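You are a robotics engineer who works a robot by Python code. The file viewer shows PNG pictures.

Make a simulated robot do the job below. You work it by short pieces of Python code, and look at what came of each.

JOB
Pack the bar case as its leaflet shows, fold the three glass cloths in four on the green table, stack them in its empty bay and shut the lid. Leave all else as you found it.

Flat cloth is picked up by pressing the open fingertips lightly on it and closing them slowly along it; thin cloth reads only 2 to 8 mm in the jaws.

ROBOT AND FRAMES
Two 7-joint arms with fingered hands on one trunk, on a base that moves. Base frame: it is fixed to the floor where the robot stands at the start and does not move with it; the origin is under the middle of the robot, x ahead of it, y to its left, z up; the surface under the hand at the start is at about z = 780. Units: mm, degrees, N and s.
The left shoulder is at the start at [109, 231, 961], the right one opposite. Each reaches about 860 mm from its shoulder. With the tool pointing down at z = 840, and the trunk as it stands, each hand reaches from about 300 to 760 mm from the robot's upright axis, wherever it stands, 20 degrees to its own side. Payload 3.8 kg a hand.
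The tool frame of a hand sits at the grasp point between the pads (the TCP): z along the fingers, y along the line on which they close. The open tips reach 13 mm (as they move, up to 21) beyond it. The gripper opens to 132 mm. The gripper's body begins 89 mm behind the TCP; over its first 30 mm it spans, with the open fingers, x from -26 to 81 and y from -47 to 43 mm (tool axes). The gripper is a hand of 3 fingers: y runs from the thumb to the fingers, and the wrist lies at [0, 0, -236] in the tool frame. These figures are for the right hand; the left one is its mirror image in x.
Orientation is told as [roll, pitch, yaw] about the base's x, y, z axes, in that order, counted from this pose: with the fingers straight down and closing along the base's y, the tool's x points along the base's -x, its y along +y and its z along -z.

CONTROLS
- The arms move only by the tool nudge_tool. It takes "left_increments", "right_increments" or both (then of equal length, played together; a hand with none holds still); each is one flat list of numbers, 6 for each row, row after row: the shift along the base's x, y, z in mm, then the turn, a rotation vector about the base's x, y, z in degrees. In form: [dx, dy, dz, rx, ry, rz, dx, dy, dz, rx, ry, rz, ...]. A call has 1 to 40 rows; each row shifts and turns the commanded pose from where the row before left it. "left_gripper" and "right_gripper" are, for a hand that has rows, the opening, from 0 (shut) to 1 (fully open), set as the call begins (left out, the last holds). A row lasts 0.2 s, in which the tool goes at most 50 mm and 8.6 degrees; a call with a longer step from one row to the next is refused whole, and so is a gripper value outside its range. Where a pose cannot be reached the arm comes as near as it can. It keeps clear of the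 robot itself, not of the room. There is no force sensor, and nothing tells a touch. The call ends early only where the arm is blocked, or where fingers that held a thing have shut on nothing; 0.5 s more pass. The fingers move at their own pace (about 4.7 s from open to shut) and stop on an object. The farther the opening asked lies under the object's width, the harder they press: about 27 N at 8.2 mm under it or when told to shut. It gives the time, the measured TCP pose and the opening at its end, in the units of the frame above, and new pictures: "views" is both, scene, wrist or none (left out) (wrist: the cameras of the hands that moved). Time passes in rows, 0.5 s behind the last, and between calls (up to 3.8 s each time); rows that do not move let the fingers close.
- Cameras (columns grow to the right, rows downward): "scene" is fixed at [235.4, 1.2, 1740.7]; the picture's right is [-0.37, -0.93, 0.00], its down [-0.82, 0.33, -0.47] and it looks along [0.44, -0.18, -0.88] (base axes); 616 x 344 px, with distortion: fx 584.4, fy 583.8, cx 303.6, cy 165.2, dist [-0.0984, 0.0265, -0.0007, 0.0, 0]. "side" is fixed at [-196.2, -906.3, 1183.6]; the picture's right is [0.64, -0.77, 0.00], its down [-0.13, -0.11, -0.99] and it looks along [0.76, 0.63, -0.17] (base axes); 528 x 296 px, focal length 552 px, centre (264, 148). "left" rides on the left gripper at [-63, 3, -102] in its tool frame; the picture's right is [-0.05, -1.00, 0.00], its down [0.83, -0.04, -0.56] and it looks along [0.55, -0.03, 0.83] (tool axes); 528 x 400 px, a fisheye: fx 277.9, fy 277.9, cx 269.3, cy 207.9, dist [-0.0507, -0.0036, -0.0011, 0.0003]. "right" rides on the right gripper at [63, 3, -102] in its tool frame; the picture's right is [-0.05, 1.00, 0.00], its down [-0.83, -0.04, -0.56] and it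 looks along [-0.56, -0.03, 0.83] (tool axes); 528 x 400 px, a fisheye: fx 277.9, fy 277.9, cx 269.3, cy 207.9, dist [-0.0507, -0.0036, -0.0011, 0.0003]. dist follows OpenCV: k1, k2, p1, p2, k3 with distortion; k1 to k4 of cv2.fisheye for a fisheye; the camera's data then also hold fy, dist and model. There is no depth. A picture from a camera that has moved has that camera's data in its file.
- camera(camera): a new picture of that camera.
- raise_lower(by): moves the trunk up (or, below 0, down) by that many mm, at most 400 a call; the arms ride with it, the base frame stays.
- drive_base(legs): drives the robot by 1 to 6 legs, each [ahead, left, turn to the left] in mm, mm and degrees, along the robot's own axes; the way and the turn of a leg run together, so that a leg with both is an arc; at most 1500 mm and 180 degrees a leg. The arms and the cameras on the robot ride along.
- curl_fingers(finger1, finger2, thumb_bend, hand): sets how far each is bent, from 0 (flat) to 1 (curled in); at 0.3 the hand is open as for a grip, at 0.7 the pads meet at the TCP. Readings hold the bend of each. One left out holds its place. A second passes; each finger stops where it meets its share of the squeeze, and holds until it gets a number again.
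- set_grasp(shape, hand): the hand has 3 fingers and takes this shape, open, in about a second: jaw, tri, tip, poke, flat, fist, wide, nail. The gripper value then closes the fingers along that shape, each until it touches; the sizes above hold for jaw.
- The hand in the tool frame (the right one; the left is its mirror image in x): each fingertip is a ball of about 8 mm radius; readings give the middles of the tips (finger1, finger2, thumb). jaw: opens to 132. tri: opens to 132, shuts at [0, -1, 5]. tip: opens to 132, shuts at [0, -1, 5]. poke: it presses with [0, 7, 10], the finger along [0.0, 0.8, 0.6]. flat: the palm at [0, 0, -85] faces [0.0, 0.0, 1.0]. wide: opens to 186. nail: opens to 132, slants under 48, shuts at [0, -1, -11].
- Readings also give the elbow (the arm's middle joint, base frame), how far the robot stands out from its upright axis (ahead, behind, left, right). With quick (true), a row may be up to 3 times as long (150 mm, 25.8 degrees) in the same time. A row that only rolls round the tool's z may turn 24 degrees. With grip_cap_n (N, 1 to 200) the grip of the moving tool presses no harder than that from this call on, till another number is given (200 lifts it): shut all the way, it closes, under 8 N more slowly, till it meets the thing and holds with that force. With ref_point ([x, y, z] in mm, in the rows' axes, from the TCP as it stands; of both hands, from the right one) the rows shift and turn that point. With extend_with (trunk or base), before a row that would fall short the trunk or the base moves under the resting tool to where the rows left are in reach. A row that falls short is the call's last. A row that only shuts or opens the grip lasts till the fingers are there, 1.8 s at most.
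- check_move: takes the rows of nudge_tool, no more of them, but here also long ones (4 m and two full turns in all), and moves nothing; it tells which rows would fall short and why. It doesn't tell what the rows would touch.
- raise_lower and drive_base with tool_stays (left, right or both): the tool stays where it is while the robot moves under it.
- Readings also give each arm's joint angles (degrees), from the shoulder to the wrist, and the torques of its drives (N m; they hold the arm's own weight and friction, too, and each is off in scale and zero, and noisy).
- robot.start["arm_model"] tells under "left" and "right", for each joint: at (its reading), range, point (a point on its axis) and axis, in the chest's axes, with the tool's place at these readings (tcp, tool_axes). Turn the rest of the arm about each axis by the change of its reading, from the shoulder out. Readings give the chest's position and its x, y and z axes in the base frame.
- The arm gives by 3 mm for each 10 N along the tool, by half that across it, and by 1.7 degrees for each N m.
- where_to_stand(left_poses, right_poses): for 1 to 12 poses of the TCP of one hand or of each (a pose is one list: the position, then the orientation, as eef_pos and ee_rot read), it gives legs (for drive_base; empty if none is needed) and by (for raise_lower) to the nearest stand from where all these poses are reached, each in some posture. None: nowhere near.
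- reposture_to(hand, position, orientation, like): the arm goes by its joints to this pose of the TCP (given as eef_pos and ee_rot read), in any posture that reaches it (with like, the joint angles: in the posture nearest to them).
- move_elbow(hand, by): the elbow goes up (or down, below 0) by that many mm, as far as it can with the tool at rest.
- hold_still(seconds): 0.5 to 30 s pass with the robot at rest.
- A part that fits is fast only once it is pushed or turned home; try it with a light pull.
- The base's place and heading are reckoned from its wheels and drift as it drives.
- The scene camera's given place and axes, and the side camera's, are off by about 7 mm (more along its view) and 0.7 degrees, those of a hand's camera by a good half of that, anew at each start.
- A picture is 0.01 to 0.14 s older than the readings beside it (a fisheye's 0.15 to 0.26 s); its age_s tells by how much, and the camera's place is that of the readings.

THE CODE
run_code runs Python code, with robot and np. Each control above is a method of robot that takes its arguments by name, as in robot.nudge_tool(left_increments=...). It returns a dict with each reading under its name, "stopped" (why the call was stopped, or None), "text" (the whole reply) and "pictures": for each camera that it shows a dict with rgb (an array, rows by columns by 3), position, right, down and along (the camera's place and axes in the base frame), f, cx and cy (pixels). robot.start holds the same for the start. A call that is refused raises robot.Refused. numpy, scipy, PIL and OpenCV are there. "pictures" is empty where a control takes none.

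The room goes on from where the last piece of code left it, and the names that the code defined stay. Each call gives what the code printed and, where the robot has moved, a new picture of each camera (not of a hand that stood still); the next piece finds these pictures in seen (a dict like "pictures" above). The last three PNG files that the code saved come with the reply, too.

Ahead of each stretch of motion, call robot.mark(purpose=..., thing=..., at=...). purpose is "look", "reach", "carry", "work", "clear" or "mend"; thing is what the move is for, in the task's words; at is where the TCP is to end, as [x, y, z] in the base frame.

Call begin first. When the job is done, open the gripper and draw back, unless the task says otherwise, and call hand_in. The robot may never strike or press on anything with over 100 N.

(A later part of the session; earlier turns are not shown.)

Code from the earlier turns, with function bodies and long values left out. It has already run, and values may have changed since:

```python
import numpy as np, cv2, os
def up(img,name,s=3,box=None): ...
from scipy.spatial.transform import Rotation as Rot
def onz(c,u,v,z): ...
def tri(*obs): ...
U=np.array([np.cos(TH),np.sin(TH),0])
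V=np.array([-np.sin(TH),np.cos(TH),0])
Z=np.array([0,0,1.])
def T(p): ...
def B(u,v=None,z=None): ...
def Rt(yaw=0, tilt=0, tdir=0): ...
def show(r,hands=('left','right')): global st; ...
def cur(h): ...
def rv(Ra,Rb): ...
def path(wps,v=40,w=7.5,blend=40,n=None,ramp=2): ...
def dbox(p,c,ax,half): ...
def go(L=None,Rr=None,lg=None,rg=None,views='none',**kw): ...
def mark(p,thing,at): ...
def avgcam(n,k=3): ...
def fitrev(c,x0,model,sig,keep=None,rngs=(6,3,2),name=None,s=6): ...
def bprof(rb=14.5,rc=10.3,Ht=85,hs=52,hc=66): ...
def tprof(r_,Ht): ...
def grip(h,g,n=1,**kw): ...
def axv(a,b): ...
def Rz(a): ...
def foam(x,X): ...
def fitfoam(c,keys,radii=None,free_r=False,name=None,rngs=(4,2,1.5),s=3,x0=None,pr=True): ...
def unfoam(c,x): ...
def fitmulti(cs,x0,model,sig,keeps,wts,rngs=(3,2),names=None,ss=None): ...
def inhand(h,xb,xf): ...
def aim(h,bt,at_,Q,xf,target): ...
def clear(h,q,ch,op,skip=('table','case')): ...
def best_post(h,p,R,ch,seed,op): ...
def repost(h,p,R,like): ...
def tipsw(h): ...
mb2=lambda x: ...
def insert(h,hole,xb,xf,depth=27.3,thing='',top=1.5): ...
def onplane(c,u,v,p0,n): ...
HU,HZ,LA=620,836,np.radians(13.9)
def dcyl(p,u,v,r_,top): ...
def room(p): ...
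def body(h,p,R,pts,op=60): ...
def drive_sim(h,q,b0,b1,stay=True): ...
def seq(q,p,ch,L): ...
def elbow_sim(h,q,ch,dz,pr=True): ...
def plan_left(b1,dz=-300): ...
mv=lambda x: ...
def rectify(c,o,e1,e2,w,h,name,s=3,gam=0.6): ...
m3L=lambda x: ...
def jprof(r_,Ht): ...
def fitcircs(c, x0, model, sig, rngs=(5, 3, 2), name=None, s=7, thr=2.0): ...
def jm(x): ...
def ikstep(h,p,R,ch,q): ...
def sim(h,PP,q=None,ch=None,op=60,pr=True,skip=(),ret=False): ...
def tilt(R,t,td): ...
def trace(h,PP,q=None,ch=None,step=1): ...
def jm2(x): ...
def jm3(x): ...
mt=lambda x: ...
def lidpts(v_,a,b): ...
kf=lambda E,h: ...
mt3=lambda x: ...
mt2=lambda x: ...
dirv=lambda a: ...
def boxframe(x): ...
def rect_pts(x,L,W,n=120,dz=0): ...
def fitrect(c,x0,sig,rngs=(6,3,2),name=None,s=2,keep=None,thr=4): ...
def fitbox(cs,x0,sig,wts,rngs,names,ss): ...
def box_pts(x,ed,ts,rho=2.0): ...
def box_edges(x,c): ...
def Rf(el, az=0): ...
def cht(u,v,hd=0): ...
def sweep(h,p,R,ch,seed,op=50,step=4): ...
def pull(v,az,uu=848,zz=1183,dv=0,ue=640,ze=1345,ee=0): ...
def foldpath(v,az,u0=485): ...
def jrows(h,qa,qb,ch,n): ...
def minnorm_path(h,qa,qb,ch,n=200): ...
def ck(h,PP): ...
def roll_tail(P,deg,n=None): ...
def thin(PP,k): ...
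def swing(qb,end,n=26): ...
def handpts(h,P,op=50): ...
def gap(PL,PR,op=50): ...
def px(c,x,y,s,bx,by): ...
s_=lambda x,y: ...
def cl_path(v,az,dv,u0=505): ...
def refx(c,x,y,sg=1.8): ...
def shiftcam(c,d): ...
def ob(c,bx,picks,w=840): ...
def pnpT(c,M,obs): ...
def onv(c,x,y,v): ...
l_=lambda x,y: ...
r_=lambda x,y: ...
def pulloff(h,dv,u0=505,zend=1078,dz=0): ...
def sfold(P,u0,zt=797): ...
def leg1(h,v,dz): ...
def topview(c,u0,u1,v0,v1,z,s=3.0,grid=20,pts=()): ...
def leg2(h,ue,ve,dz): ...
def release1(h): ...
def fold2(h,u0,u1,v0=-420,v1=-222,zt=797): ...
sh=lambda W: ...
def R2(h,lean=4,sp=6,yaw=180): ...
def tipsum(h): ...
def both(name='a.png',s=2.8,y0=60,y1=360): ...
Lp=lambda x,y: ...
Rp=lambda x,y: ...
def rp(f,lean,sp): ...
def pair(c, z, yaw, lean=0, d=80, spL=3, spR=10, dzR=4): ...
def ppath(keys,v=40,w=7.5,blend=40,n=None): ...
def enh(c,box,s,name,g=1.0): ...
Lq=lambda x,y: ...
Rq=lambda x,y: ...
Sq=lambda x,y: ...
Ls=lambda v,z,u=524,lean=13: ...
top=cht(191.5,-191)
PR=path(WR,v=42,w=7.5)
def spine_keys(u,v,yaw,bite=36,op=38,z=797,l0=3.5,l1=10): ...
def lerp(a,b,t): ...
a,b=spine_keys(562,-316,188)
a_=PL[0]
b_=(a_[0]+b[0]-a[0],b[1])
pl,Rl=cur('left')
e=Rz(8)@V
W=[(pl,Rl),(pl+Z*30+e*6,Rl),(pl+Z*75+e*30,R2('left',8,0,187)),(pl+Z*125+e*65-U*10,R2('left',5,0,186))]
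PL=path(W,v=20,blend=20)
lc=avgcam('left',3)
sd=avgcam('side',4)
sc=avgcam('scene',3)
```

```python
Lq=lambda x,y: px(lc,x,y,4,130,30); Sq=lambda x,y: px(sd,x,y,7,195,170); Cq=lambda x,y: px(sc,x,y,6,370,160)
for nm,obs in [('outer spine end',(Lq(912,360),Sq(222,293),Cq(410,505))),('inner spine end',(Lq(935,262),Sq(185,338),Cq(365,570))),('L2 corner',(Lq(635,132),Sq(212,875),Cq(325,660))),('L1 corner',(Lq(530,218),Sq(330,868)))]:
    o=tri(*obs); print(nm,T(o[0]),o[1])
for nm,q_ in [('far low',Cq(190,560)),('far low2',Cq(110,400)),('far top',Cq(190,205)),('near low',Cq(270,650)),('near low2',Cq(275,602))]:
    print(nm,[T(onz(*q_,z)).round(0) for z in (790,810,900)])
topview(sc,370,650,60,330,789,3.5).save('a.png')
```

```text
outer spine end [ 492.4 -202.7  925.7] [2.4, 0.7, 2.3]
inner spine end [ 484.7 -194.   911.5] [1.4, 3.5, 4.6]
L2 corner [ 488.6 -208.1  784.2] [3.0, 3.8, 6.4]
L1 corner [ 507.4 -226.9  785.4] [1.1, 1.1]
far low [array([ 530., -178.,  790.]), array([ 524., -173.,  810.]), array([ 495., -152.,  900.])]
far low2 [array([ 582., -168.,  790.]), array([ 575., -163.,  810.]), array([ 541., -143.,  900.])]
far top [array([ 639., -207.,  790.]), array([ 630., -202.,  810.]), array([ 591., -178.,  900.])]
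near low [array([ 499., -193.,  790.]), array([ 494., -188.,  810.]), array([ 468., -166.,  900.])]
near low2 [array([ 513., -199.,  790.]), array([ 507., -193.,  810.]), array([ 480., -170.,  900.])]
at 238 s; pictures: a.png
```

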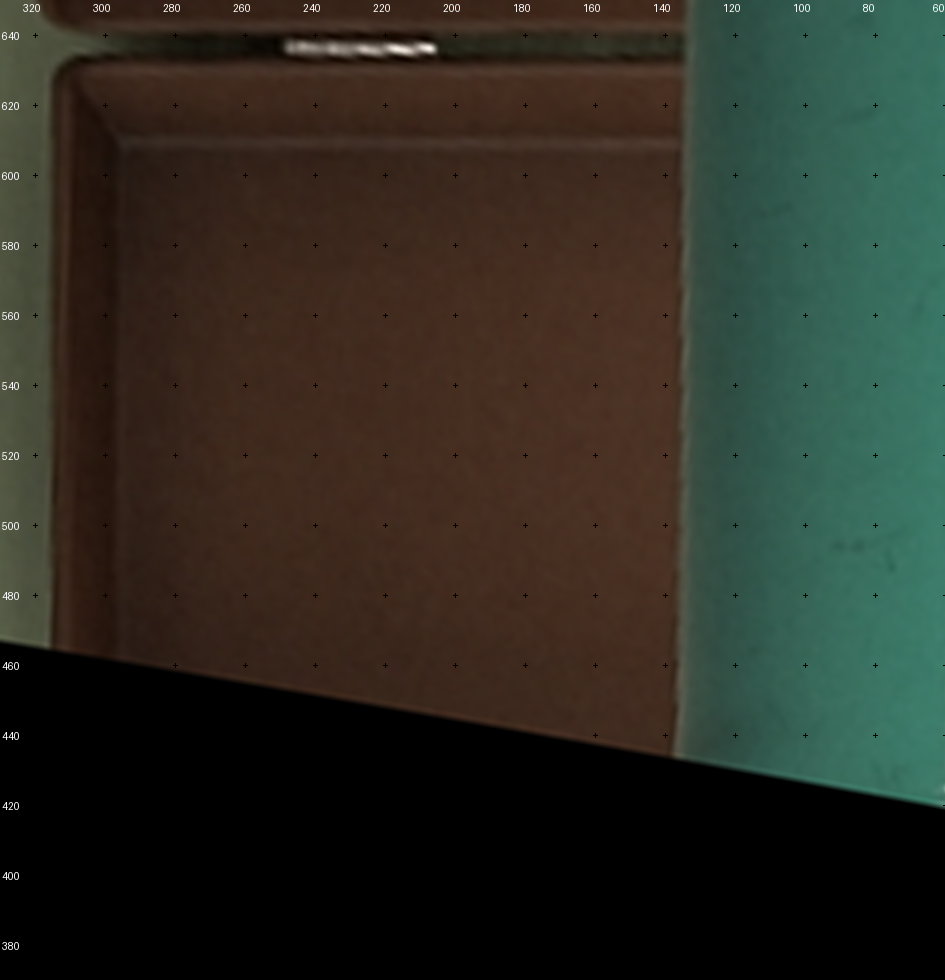

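```python
_room0=room
def room(p):
    d=_room0(p); I=np.eye(3)
    ws=[([397,79,808],[3,227,27]),([611.5,79,808],[3,227,27]),([504,301,808],[110,5,27]),([504,-142,808],[110,5,27]),([504,-20,800],[110,120,16]),([504,79,785],[110,227,3.5])]
    d['case']=np.min([dbox(p,np.array(c,float),I,np.array(h_,float)) for c,h_ in ws],0)
    e1=np.array([np.sin(LA),0,np.cos(LA)]); e2=np.array([np.cos(LA),0,-np.sin(LA)]); A=np.array([e1,[0,1,0],e2]).T; o=np.array([HU,79,HZ])
    ls=[(o+e1*108+e2*49,[108,227,4]),(o+e1*4+e2*26.5,[4,227,26.5]),(o+e1*212+e2*26.5,[4,227,26.5]),(o+e1*108+e2*26.5+np.array([0,223,0]),[108,4,26.5]),(o+e1*108+e2*26.5-np.array([0,223,0]),[108,4,26.5])]
    d['lid']=np.min([dbox(p,c,A,np.array(h_,float)) for c,h_ in ls],0)
    return d
pl,Rl=cur('left')
def carry(P0,vb=198,u0=462,z=950): return [P0,(B(520,-190,1030),R2('left',4,0,195)),(B(490,0,1035),Rt(235,5,0)),(B(u0+10,vb-25,1020),Rf(-86)),(B(u0,vb,z+25),Rf(-87)),(B(u0,vb,z),Rf(-88))]
def laybay(P0,vb=198,ue=556,ze=806):
    u0,_,z0=T(P0[0]); return [P0,(B(u0+8,vb,ze+115),Rf(-88)),(B(u0+45,vb,ze+85),Rf(-90)),(B(ue-15,vb,ze+42),Rf(-93)),(B(ue,vb,ze),Rf(-97))]
P1=path(carry((pl+Z*40,Rl)),v=42); q=sim('left',P1,None,top,op=5)
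P2=path(laybay(P1[-1]),v=18,blend=15); q=sim('left',P2,q,top,op=5); print(len(P1),len(P2))
trace('left',P1,None,top,3)
```

```text
left 16 rows err 0.0 q [ 81. 114. -87. 137.  94. -67.  41.] elb [ 222.  355. 1291.] margin [ 63.  31.  60.   2.  60.  26. 123.] dq 8 {}
left 12 rows err 0.0 q [ 73.  82. -93. 105.  92. -62.  36.] elb [ 373.  330. 1205.] margin [ 89.  34.  54.   7.  71.  49. 129.] dq 4 {'table': (10, 'fing', 12), 'case': (3, 'fing', 12), 'lid': (0, 'fing', 12)}
17 13
1 [ 536. -221.  973.] [104.  29. -81. 105.  97. -87.  13.] [ 538.   56. 1248.]
4 [ 513. -149. 1031.] [106.  45. -76. 120. 104. -88.  30.] [ 515.  138. 1286.]
7 [ 498.  -48. 1034.] [103.  67. -75. 135. 103. -85.  45.] [ 454.  246. 1292.]
10 [ 484.   56. 1030.] [ 97.  91. -74. 142. 103. -82.  48.] [ 344.  328. 1292.]
13 [ 472.  164. 1016.] [ 90. 113. -78. 139. 103. -77.  44.] [ 229.  353. 1296.]
16 [462. 198. 950.] [ 81. 114. -87. 137.  94. -67.  41.] [ 222.  355. 1291.]
at 238 s; pictures: none, as the robot has not moved
```

```python
r=robot.raise_lower(by=40); show(r)
def carry(P0,vb=198,u0=465,z=985): return [P0,(B(520,-190,1030),R2('left',4,0,195)),(B(490,0,1035),Rt(235,5,0)),(B(u0+8,vb-30,1025),Rf(-86)),(B(u0,vb,z),Rf(-87))]
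P1=path(carry(cur('left')),v=38); sim('left',P1,op=5); t=ck('left',P1); print(t)
if t.startswith('every'):
    r=go(P1); print(tipsum('left'))
    lc=avgcam('left',3); sd=avgcam('side',4); sc=avgcam('scene',3)
    up(lc['rgb'],'a.png',3,(80,0,480,400)); up(sc['rgb'],'b.png',5,(80,150,300,344))
```

```text
t 241.8 stopped None
left T [ 540.5 -227.9  961. ] rpy [-5.0, 0.3, 174.3] w 0.0 q [92.0, 23.8, -69.1, 101.8, 87.7, -98.8, 11.3] elbowT [ 538.7   50.5 1177.9]
right T [ 742.  -430.4 1119. ] rpy [50.0, -0.1, -101.4] w 50.2 q [68.9, 70.4, -39.2, 122.0, 52.2, -83.7, 62.6] elbowT [ 421.  -680.6 1183.9]
chestT [ 175.6 -191.5 1181.8] bow 7.6 base [151.7, -226.9, -10.8] out [580.0, 280.0, 320.0, 560.0] travel [-479.0, 2.0]
left 16 rows err 0.0 q [ 70. 116. -68. 137. 101. -70.  38.] elb [ 209.  350. 1304.] margin [ 71.  31.  77.   2.  59.  17. 122.] dq 8 {}
every row is in reach
t 245.5 stopped None
left T [464. 199. 986.] rpy [3.5, 0.4, -101.3] w 0.0 q [62.3, 117.0, -60.5, 137.2, 100.9, -69.1, 38.8] elbowT [ 206.6  348.2 1309. ]
chestT [ 174.4 -191.3 1181.8] bow 7.6 base [151.6, -226.8, -10.8] out [580.0, 280.0, 620.0, 560.0] travel [-479.0, 2.0]
   left off [-1.  1.  1.] [ 0.3 -0.6  0.2]
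([[-11.9, 4.6, 6.9], [12.0, 5.4, 3.8], [-0.1, -10.0, 4.7]], [5.5, 7.0, 6.2, -1.2, -0.1, 0.0, -0.2])
at 246 s; pictures: scene, right, left, side, a.png, b.png
```

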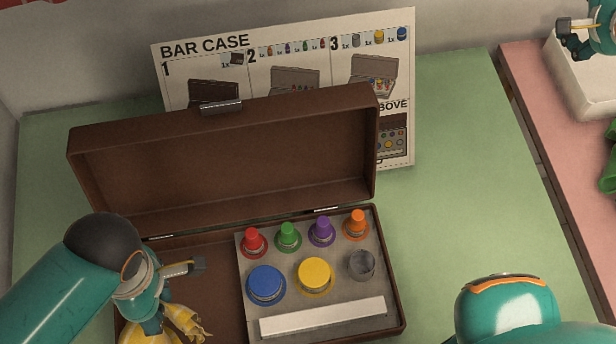

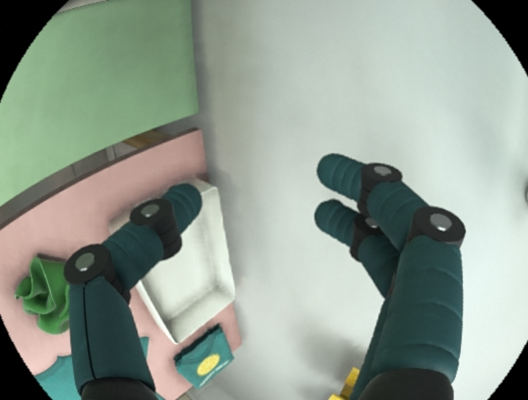

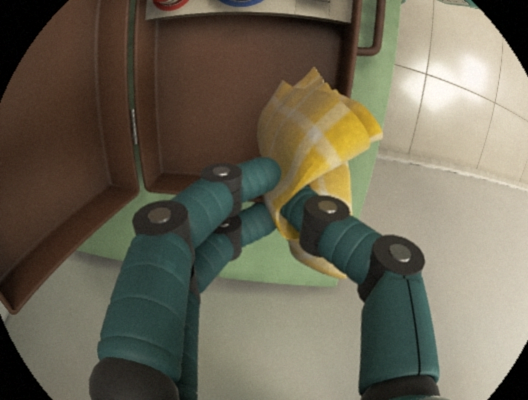

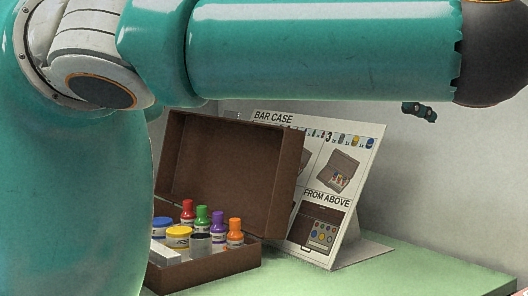

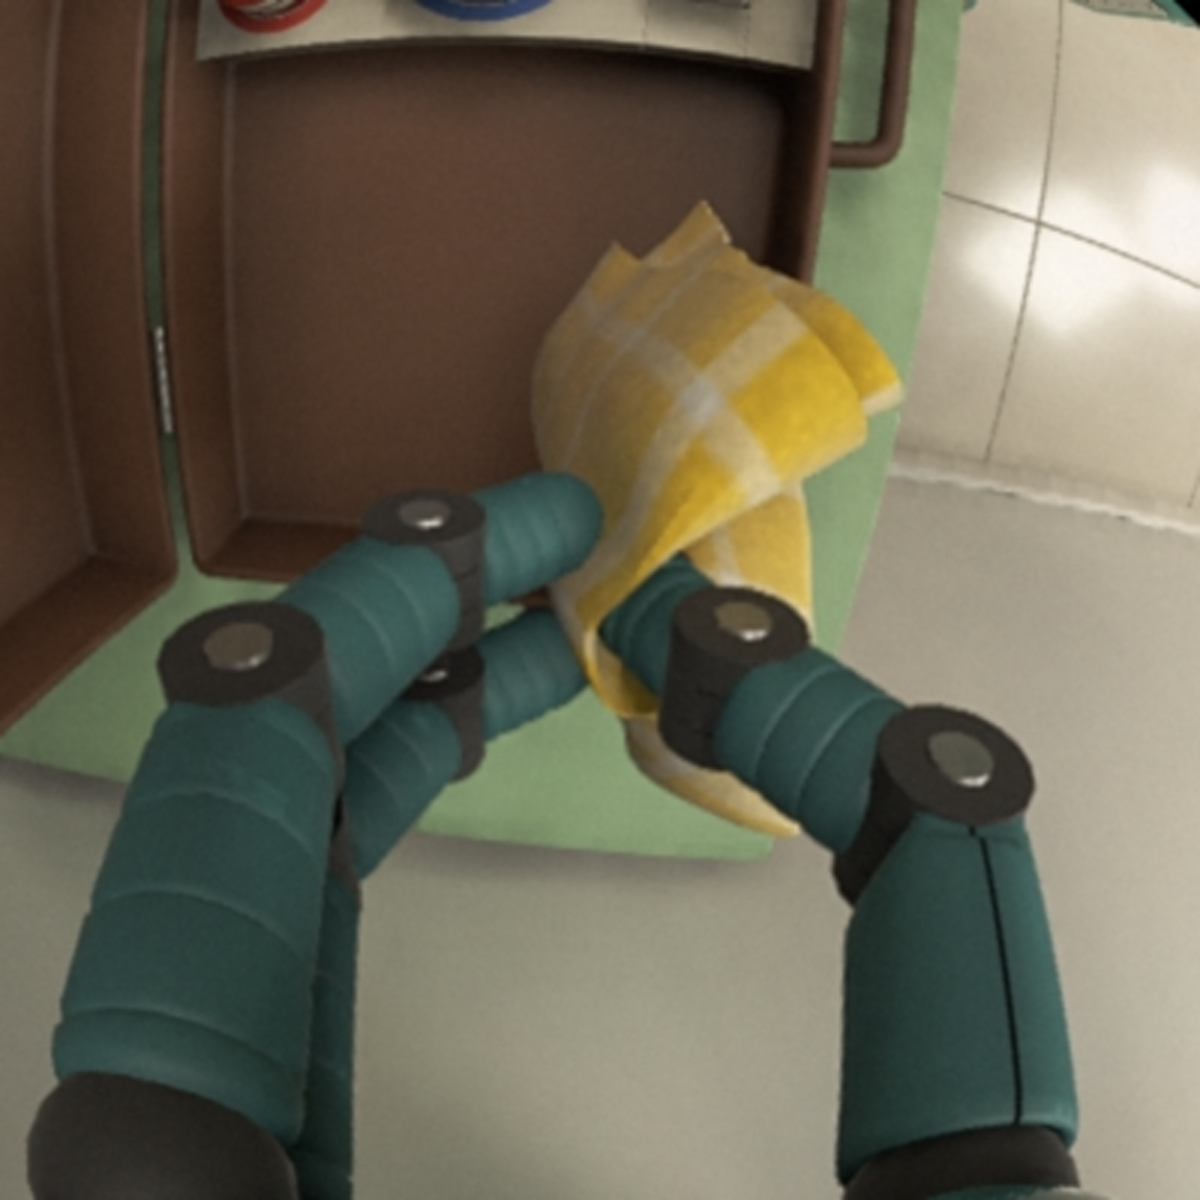

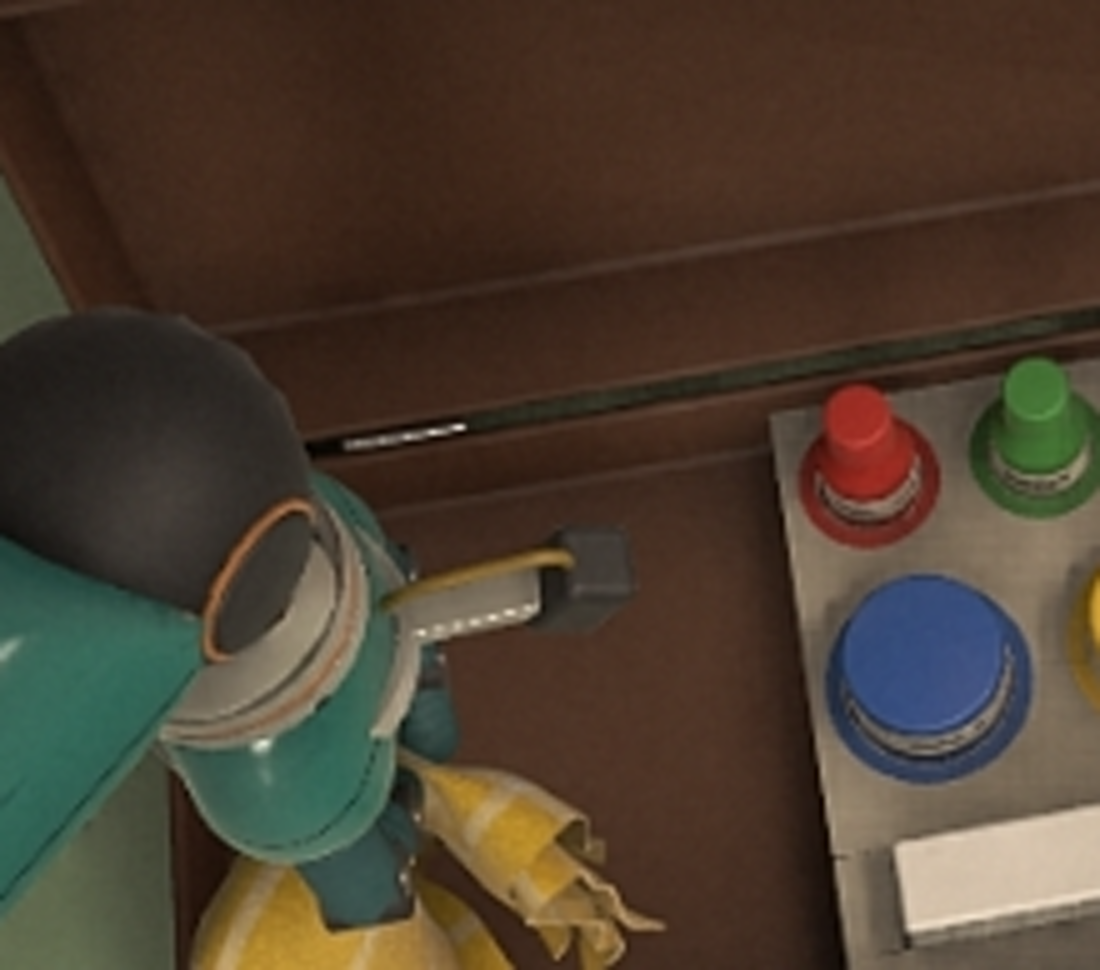

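```python
P0=cur('left'); vb=199
W=[P0,(B(468,vb,962),Rf(-88)),(B(462,vb,932),Rf(-90)),(B(478,vb,908),Rf(-92)),(B(520,vb,872),Rf(-94))]
P2=path(W,v=15,blend=12); sim('left',P2,op=5); print(ck('left',P2),len(P2))
r=go(P2); print(tipsum('left'))
lc=avgcam('left',3); sc=avgcam('scene',3)
up(lc['rgb'],'a.png',3,(100,0,500,400)); up(sc['rgb'],'b.png',5,(80,150,300,344))
```

```text
left 12 rows err 0.0 q [ 56.  93. -66. 119.  90. -72.  40.] elb [ 307.  357. 1217.] margin [108.  31.  81.   7.  64.  43. 131.] dq 3 {}
every row is in reach 13
t 249.2 stopped None
left T [520.2 198.3 872.2] rpy [-4.2, -0.1, -101.5] w 0.0 q [55.8, 93.0, -65.7, 118.7, 89.7, -72.1, 39.7] elbowT [ 308.1  356.6 1215.9]
chestT [ 174.6 -191.3 1181.8] bow 7.6 base [151.6, -226.8, -10.8] out [580.0, 280.0, 620.0, 560.0] travel [-479.0, 2.0]
   left off [ 0.2 -0.7  0.2] [-0.1  0.2 -0. ]
([[-11.9, 4.6, 6.9], [12.0, 5.4, 3.8], [-0.1, -10.0, 4.7]], [9.0, 8.4, 6.9, 0.2, -0.1, -0.0, -0.2])
at 249 s; pictures: scene, left, side, a.png, b.png
```

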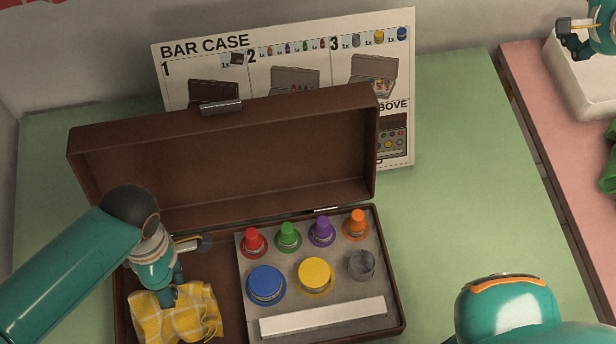

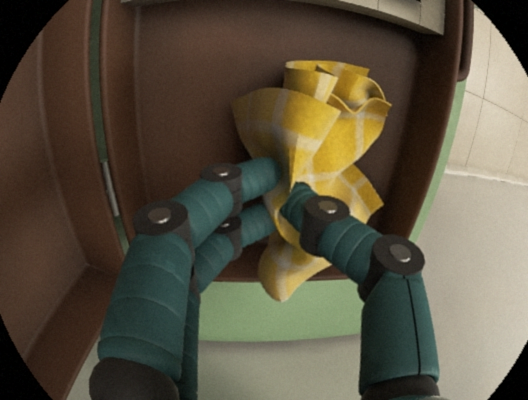

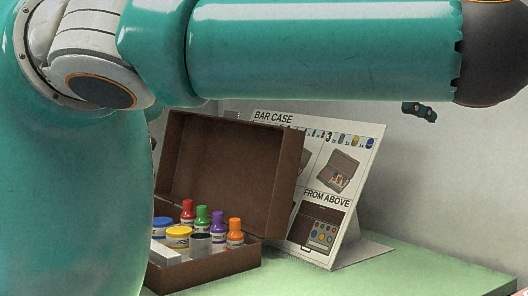

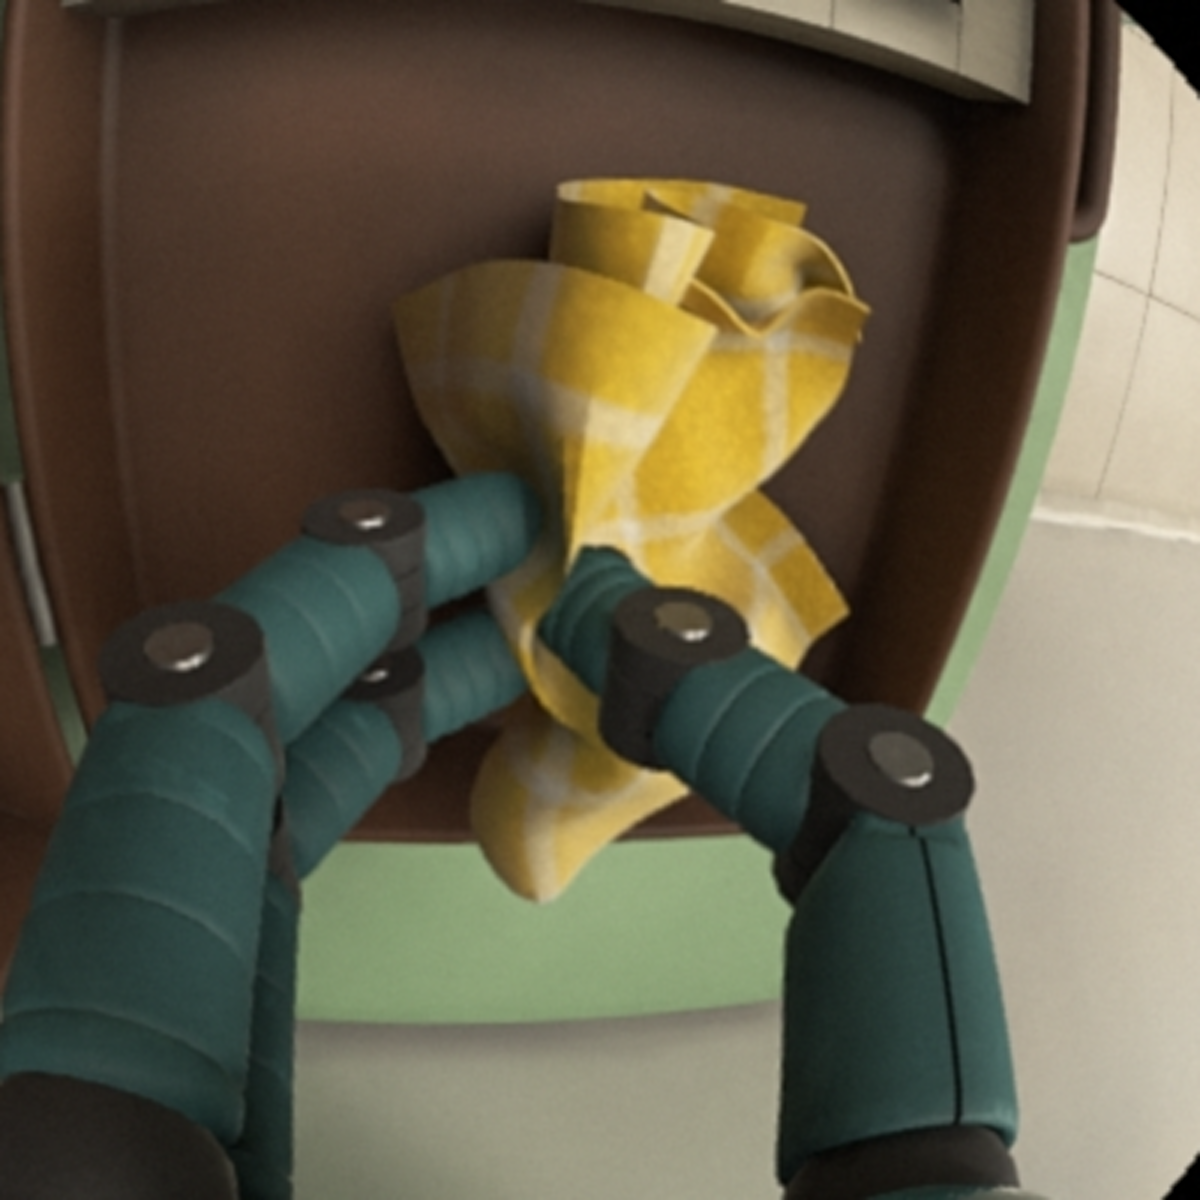

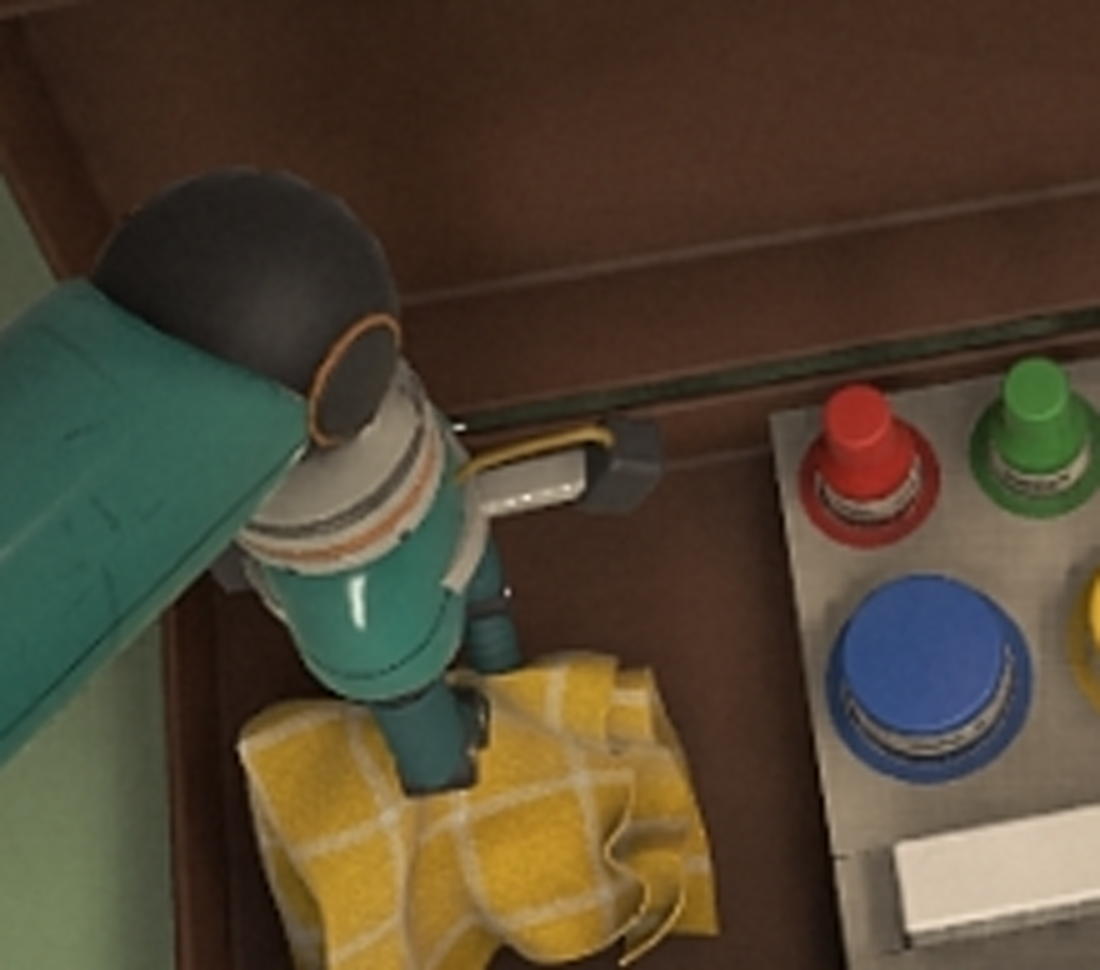

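```python
P0=cur('left')
W=[P0,(B(548,vb,852),Rf(-100)),(B(564,vb,830),Rf(-97)),(B(566,vb,813),Rf(-88))]
P2=path(W,v=14,w=4,blend=12); sim('left',P2,op=5); print(ck('left',P2),len(P2))
```

```text
left 9 rows err 0.0 q [ 52.  85. -68. 111.  80. -64.  40.] elb [ 332.  349. 1176.] margin [112.  55.  79.  27.  73.  37. 132.] dq 4 {'table': (18, 'fing', 9), 'case': (1, 'fing', 8), 'lid': (12, 'fing', 7)}
every row is in reach 10
at 250 s; pictures: scene, side
```

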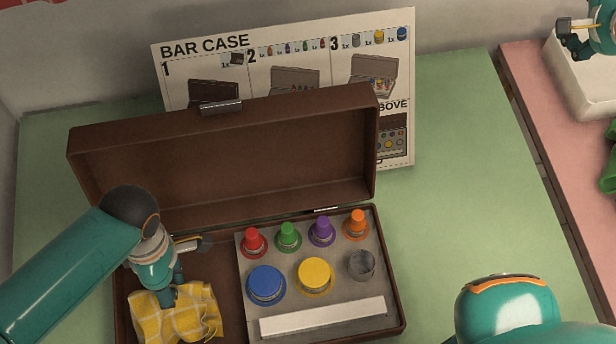

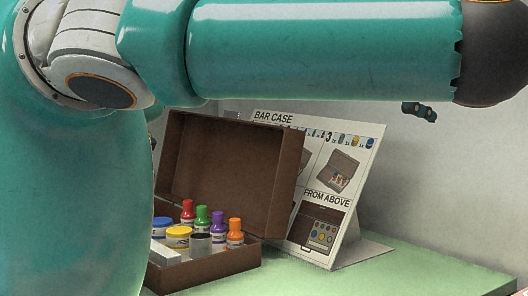

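```python
W=[P0,(B(547,vb,853),Rf(-99)),(B(559,vb,835),Rf(-97)),(B(559,vb,818),Rf(-89))]
P2=path(W,v=14,w=4,blend=12); sim('left',P2,op=5)
r=go(P2); print(tipsum('left'))
lc=avgcam('left',3); sc=avgcam('scene',3)
up(lc['rgb'],'a.png',3,(100,0,500,400)); up(sc['rgb'],'b.png',5,(80,150,300,344))
```

```text
left 8 rows err 0.0 q [ 53.  86. -68. 112.  81. -65.  40.] elb [ 329.  350. 1180.] margin [112.  55.  79.  27.  73.  38. 132.] dq 5 {'table': (23, 'fing', 8), 'case': (8, 'fing', 8), 'lid': (19, 'fing', 8)}
t 251.7 stopped None
left T [558.3 199.3 818.4] rpy [1.1, -0.1, -101.5] w 0.0 q [53.5, 86.0, -69.1, 111.7, 80.9, -64.4, 40.4] elbowT [ 328.7  350.6 1183.1]
chestT [ 173.9 -191.4 1182.2] bow 7.4 base [151.6, -226.8, -10.8] out [580.0, 280.0, 610.0, 560.0] travel [-479.0, 2.0]
   left off [-0.7  0.3  0.4] [-0.1 -0.1  0. ]
([[-11.9, 4.6, 6.9], [12.0, 5.4, 3.8], [-0.1, -10.0, 4.7]], [10.1, 8.2, 7.2, -0.1, -0.0, -0.0, -0.2])
at 252 s; pictures: scene, left, side, a.png, b.png
```

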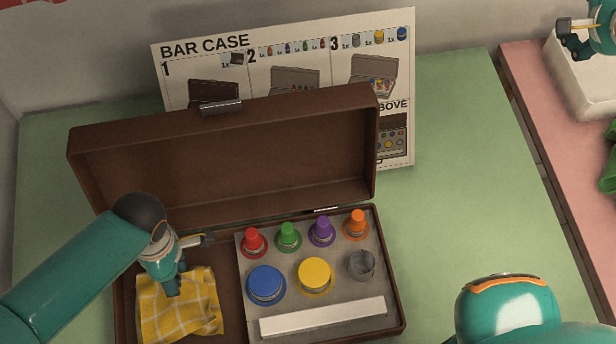

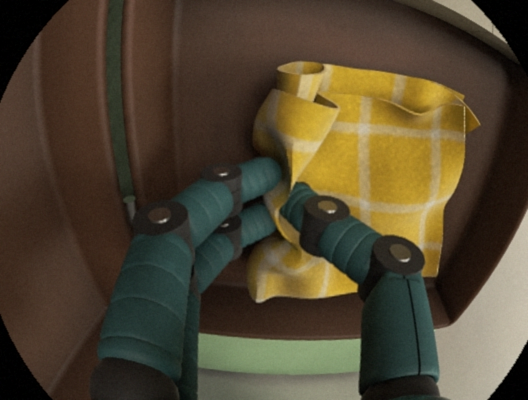

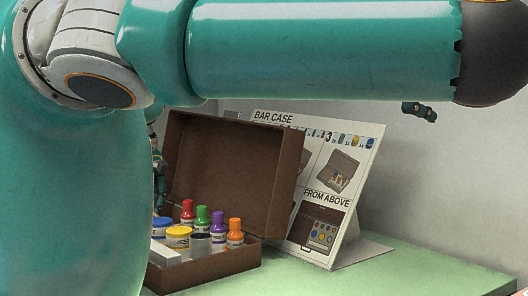

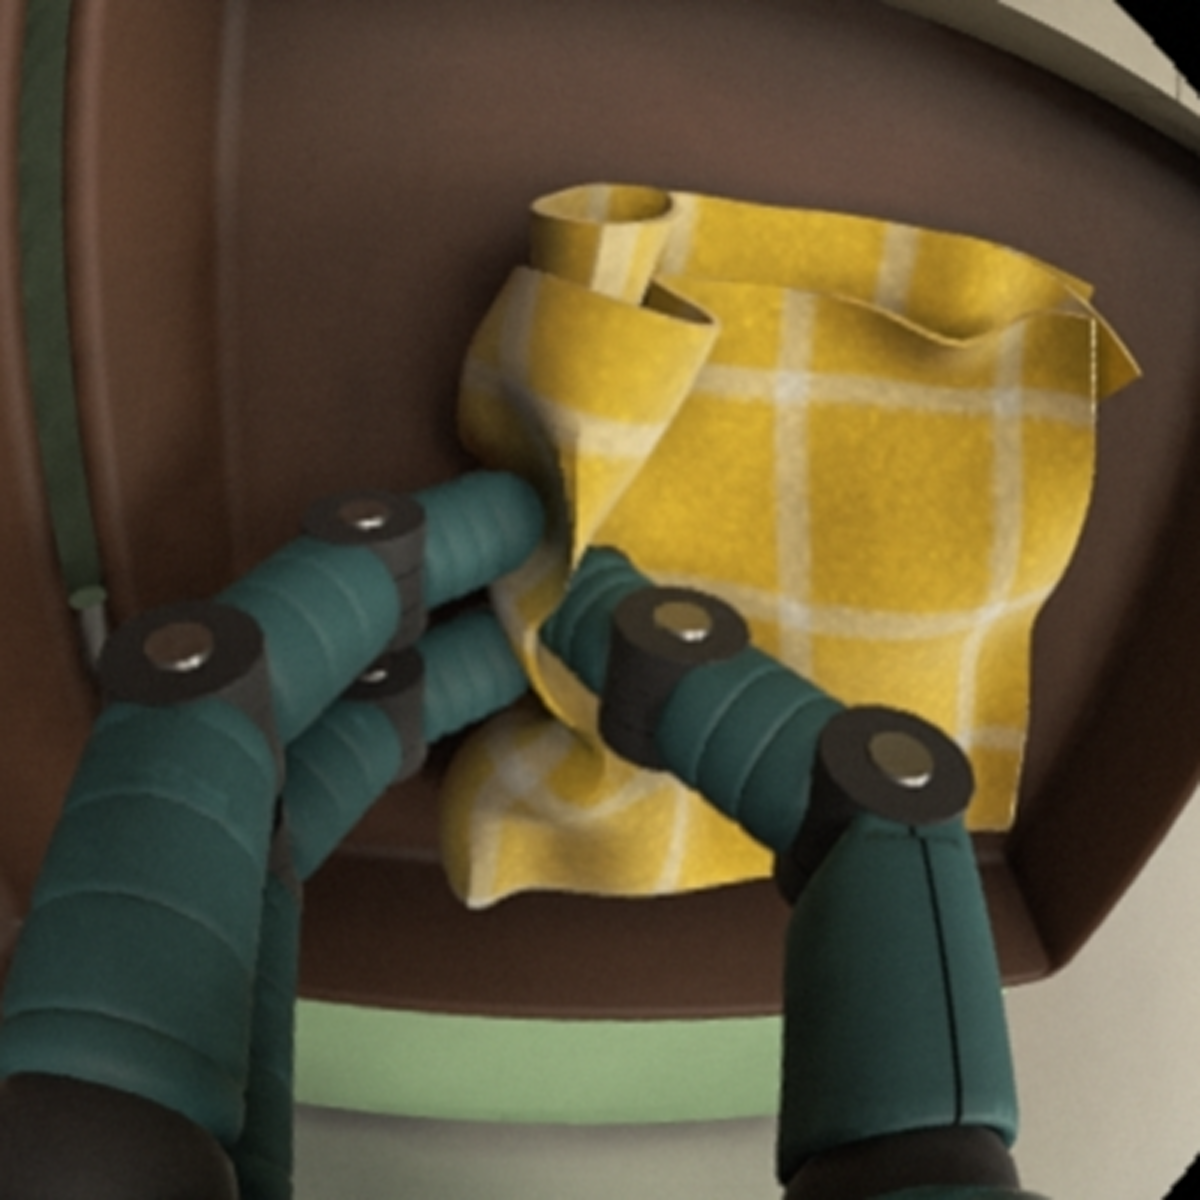

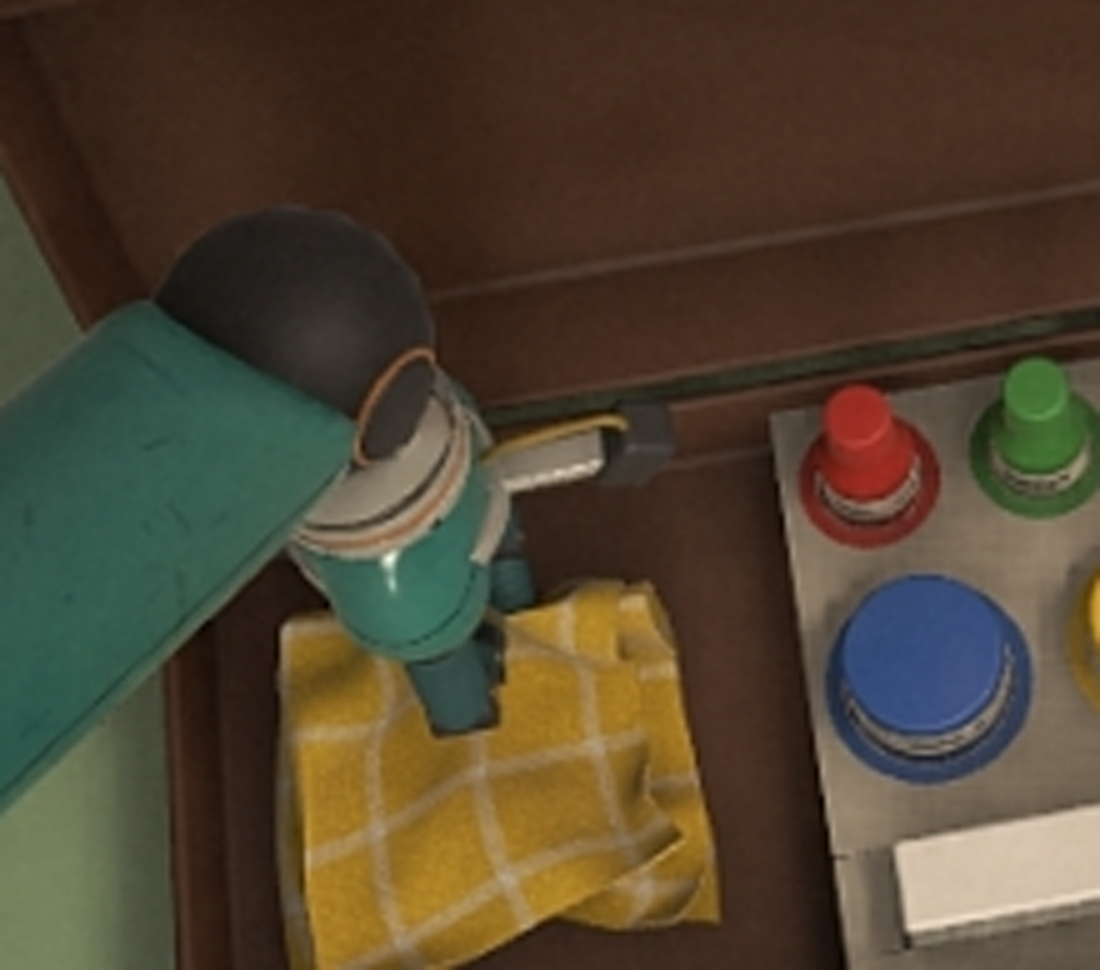

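```python
P0=cur('left'); th0=tipsw('left')[2]; print(T(th0))
def thumbpose(th,el,op): R=Rf(el); return (th-R@np.array([0,-(op/2+9),4.]),R)
def relbay(P0,th0):
    PP=[P0]
    ks=[(0,0,-86,4),(0,-1,-80,10),(1,-2,-74,15),(2,-3,-68,21),(4,-3,-62,26),(7,-2,-57,30),(11,0,-54,30),(15,4,-53,30),(18,11,-53,30),(18,22,-54,30),(15,40,-56,30),(9,62,-59,30),(2,84,-62,30),(-2,98,-64,30),(-3,103,-64,30)]
    for du,dz,el,op in ks: PP.append(thumbpose(th0+U*du+Z*dz,el,op))
    return PP
PP=relbay(P0,th0); sim('left',PP[:4],op=15); sim('left',PP,op=30,skip=()); print(ck('left',PP))
for P in PP[3:12]: print(T(P[0]).round(0),T(P[0]+P[1]@np.array([0,23,5.])).round(0))
```

```text
[548.4 199.2 813.5]
left 3 rows err 0.0 q [ 47.  92. -69. 122.  62. -50.  53.] elb [ 297.  361. 1197.] margin [113.  55.  78.  22.  86.  53. 119.] dq 9 {'table': (21, 'fing', 3), 'case': (8, 'fing', 1), 'lid': (18, 'fing', 1)}
left 15 rows err 0.0 q [ 48. 108. -60. 134.  66. -47.  56.] elb [ 244.  359. 1272.] margin [99. 39. 78. 10. 86. 53. 89.] dq 12 {'table': (19, 'fing', 4), 'case': (4, 'fing', 7), 'lid': (11, 'fing', 9)}
every row is in reach
[564. 199. 820.] [588. 199. 821.]
[567. 199. 822.] [590. 199. 826.]
[570. 199. 824.] [593. 199. 831.]
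[573. 199. 828.] [595. 199. 836.]
[576. 199. 831.] [598. 199. 840.]
[580. 199. 835.] [602. 199. 845.]
[583. 199. 842.] [605. 199. 852.]
[583. 199. 853.] [605. 199. 862.]
[581. 199. 870.] [603. 199. 879.]
at 252 s; pictures: scene, side
```

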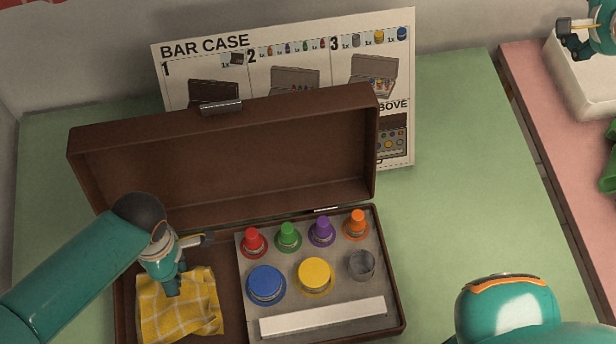

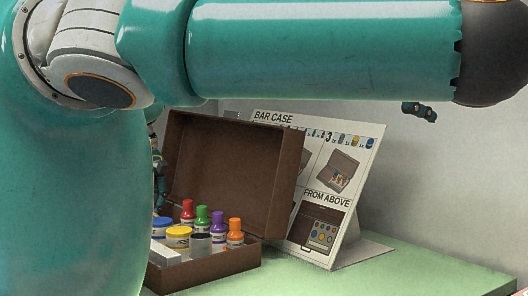

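```python
def relbay(P0,th0,o=26):
    PP=[P0]
    ks=[(0,0,-85,4),(0,-1,-78,10),(1,-2,-71,15),(2,-3,-64,21),(4,-3,-58,o),(7,-2,-54,o),(11,0,-52,o),(15,5,-52,o),(18,12,-52,o),(18,24,-53,o),(15,45,-55,o),(9,70,-58,o),(2,92,-60,o),(-2,102,-62,o)]
    for du,dz,el,op in ks: PP.append(thumbpose(th0+U*du+Z*dz,el,op))
    return PP
PP=relbay(P0,th0); sim('left',PP,op=26)
mark('clear','folded yellow glass cloth',PP[-1][0])
r=go(PP,lg=0.2)
lc=avgcam('left',3); sc=avgcam('scene',3)
up(lc['rgb'],'a.png',3,(100,0,500,400)); up(sc['rgb'],'b.png',5,(80,150,300,344))
```

```text
left 14 rows err 0.0 q [ 46. 109. -59. 135.  62. -45.  60.] elb [ 240.  359. 1275.] margin [97. 38. 78.  8. 87. 54. 86.] dq 14 {'table': (19, 'fing', 3), 'case': (6, 'fing', 1), 'lid': (14, 'fing', 9)}
t 254.9 stopped None
left T [563.9 199.2 929.8] rpy [27.6, 0.1, -101.5] w 27.4 q [45.7, 108.5, -58.4, 135.3, 62.4, -45.6, 59.2] elbowT [ 241.2  359.2 1274.2]
chestT [ 174.  -191.3 1182.2] bow 7.4 base [151.6, -226.8, -10.8] out [580.0, 280.0, 630.0, 560.0] travel [-479.0, 2.0]
   left off [-0.   0.   0.4] [0.2 0.4 0. ]
at 255 s; pictures: scene, left, side, a.png, b.png
```

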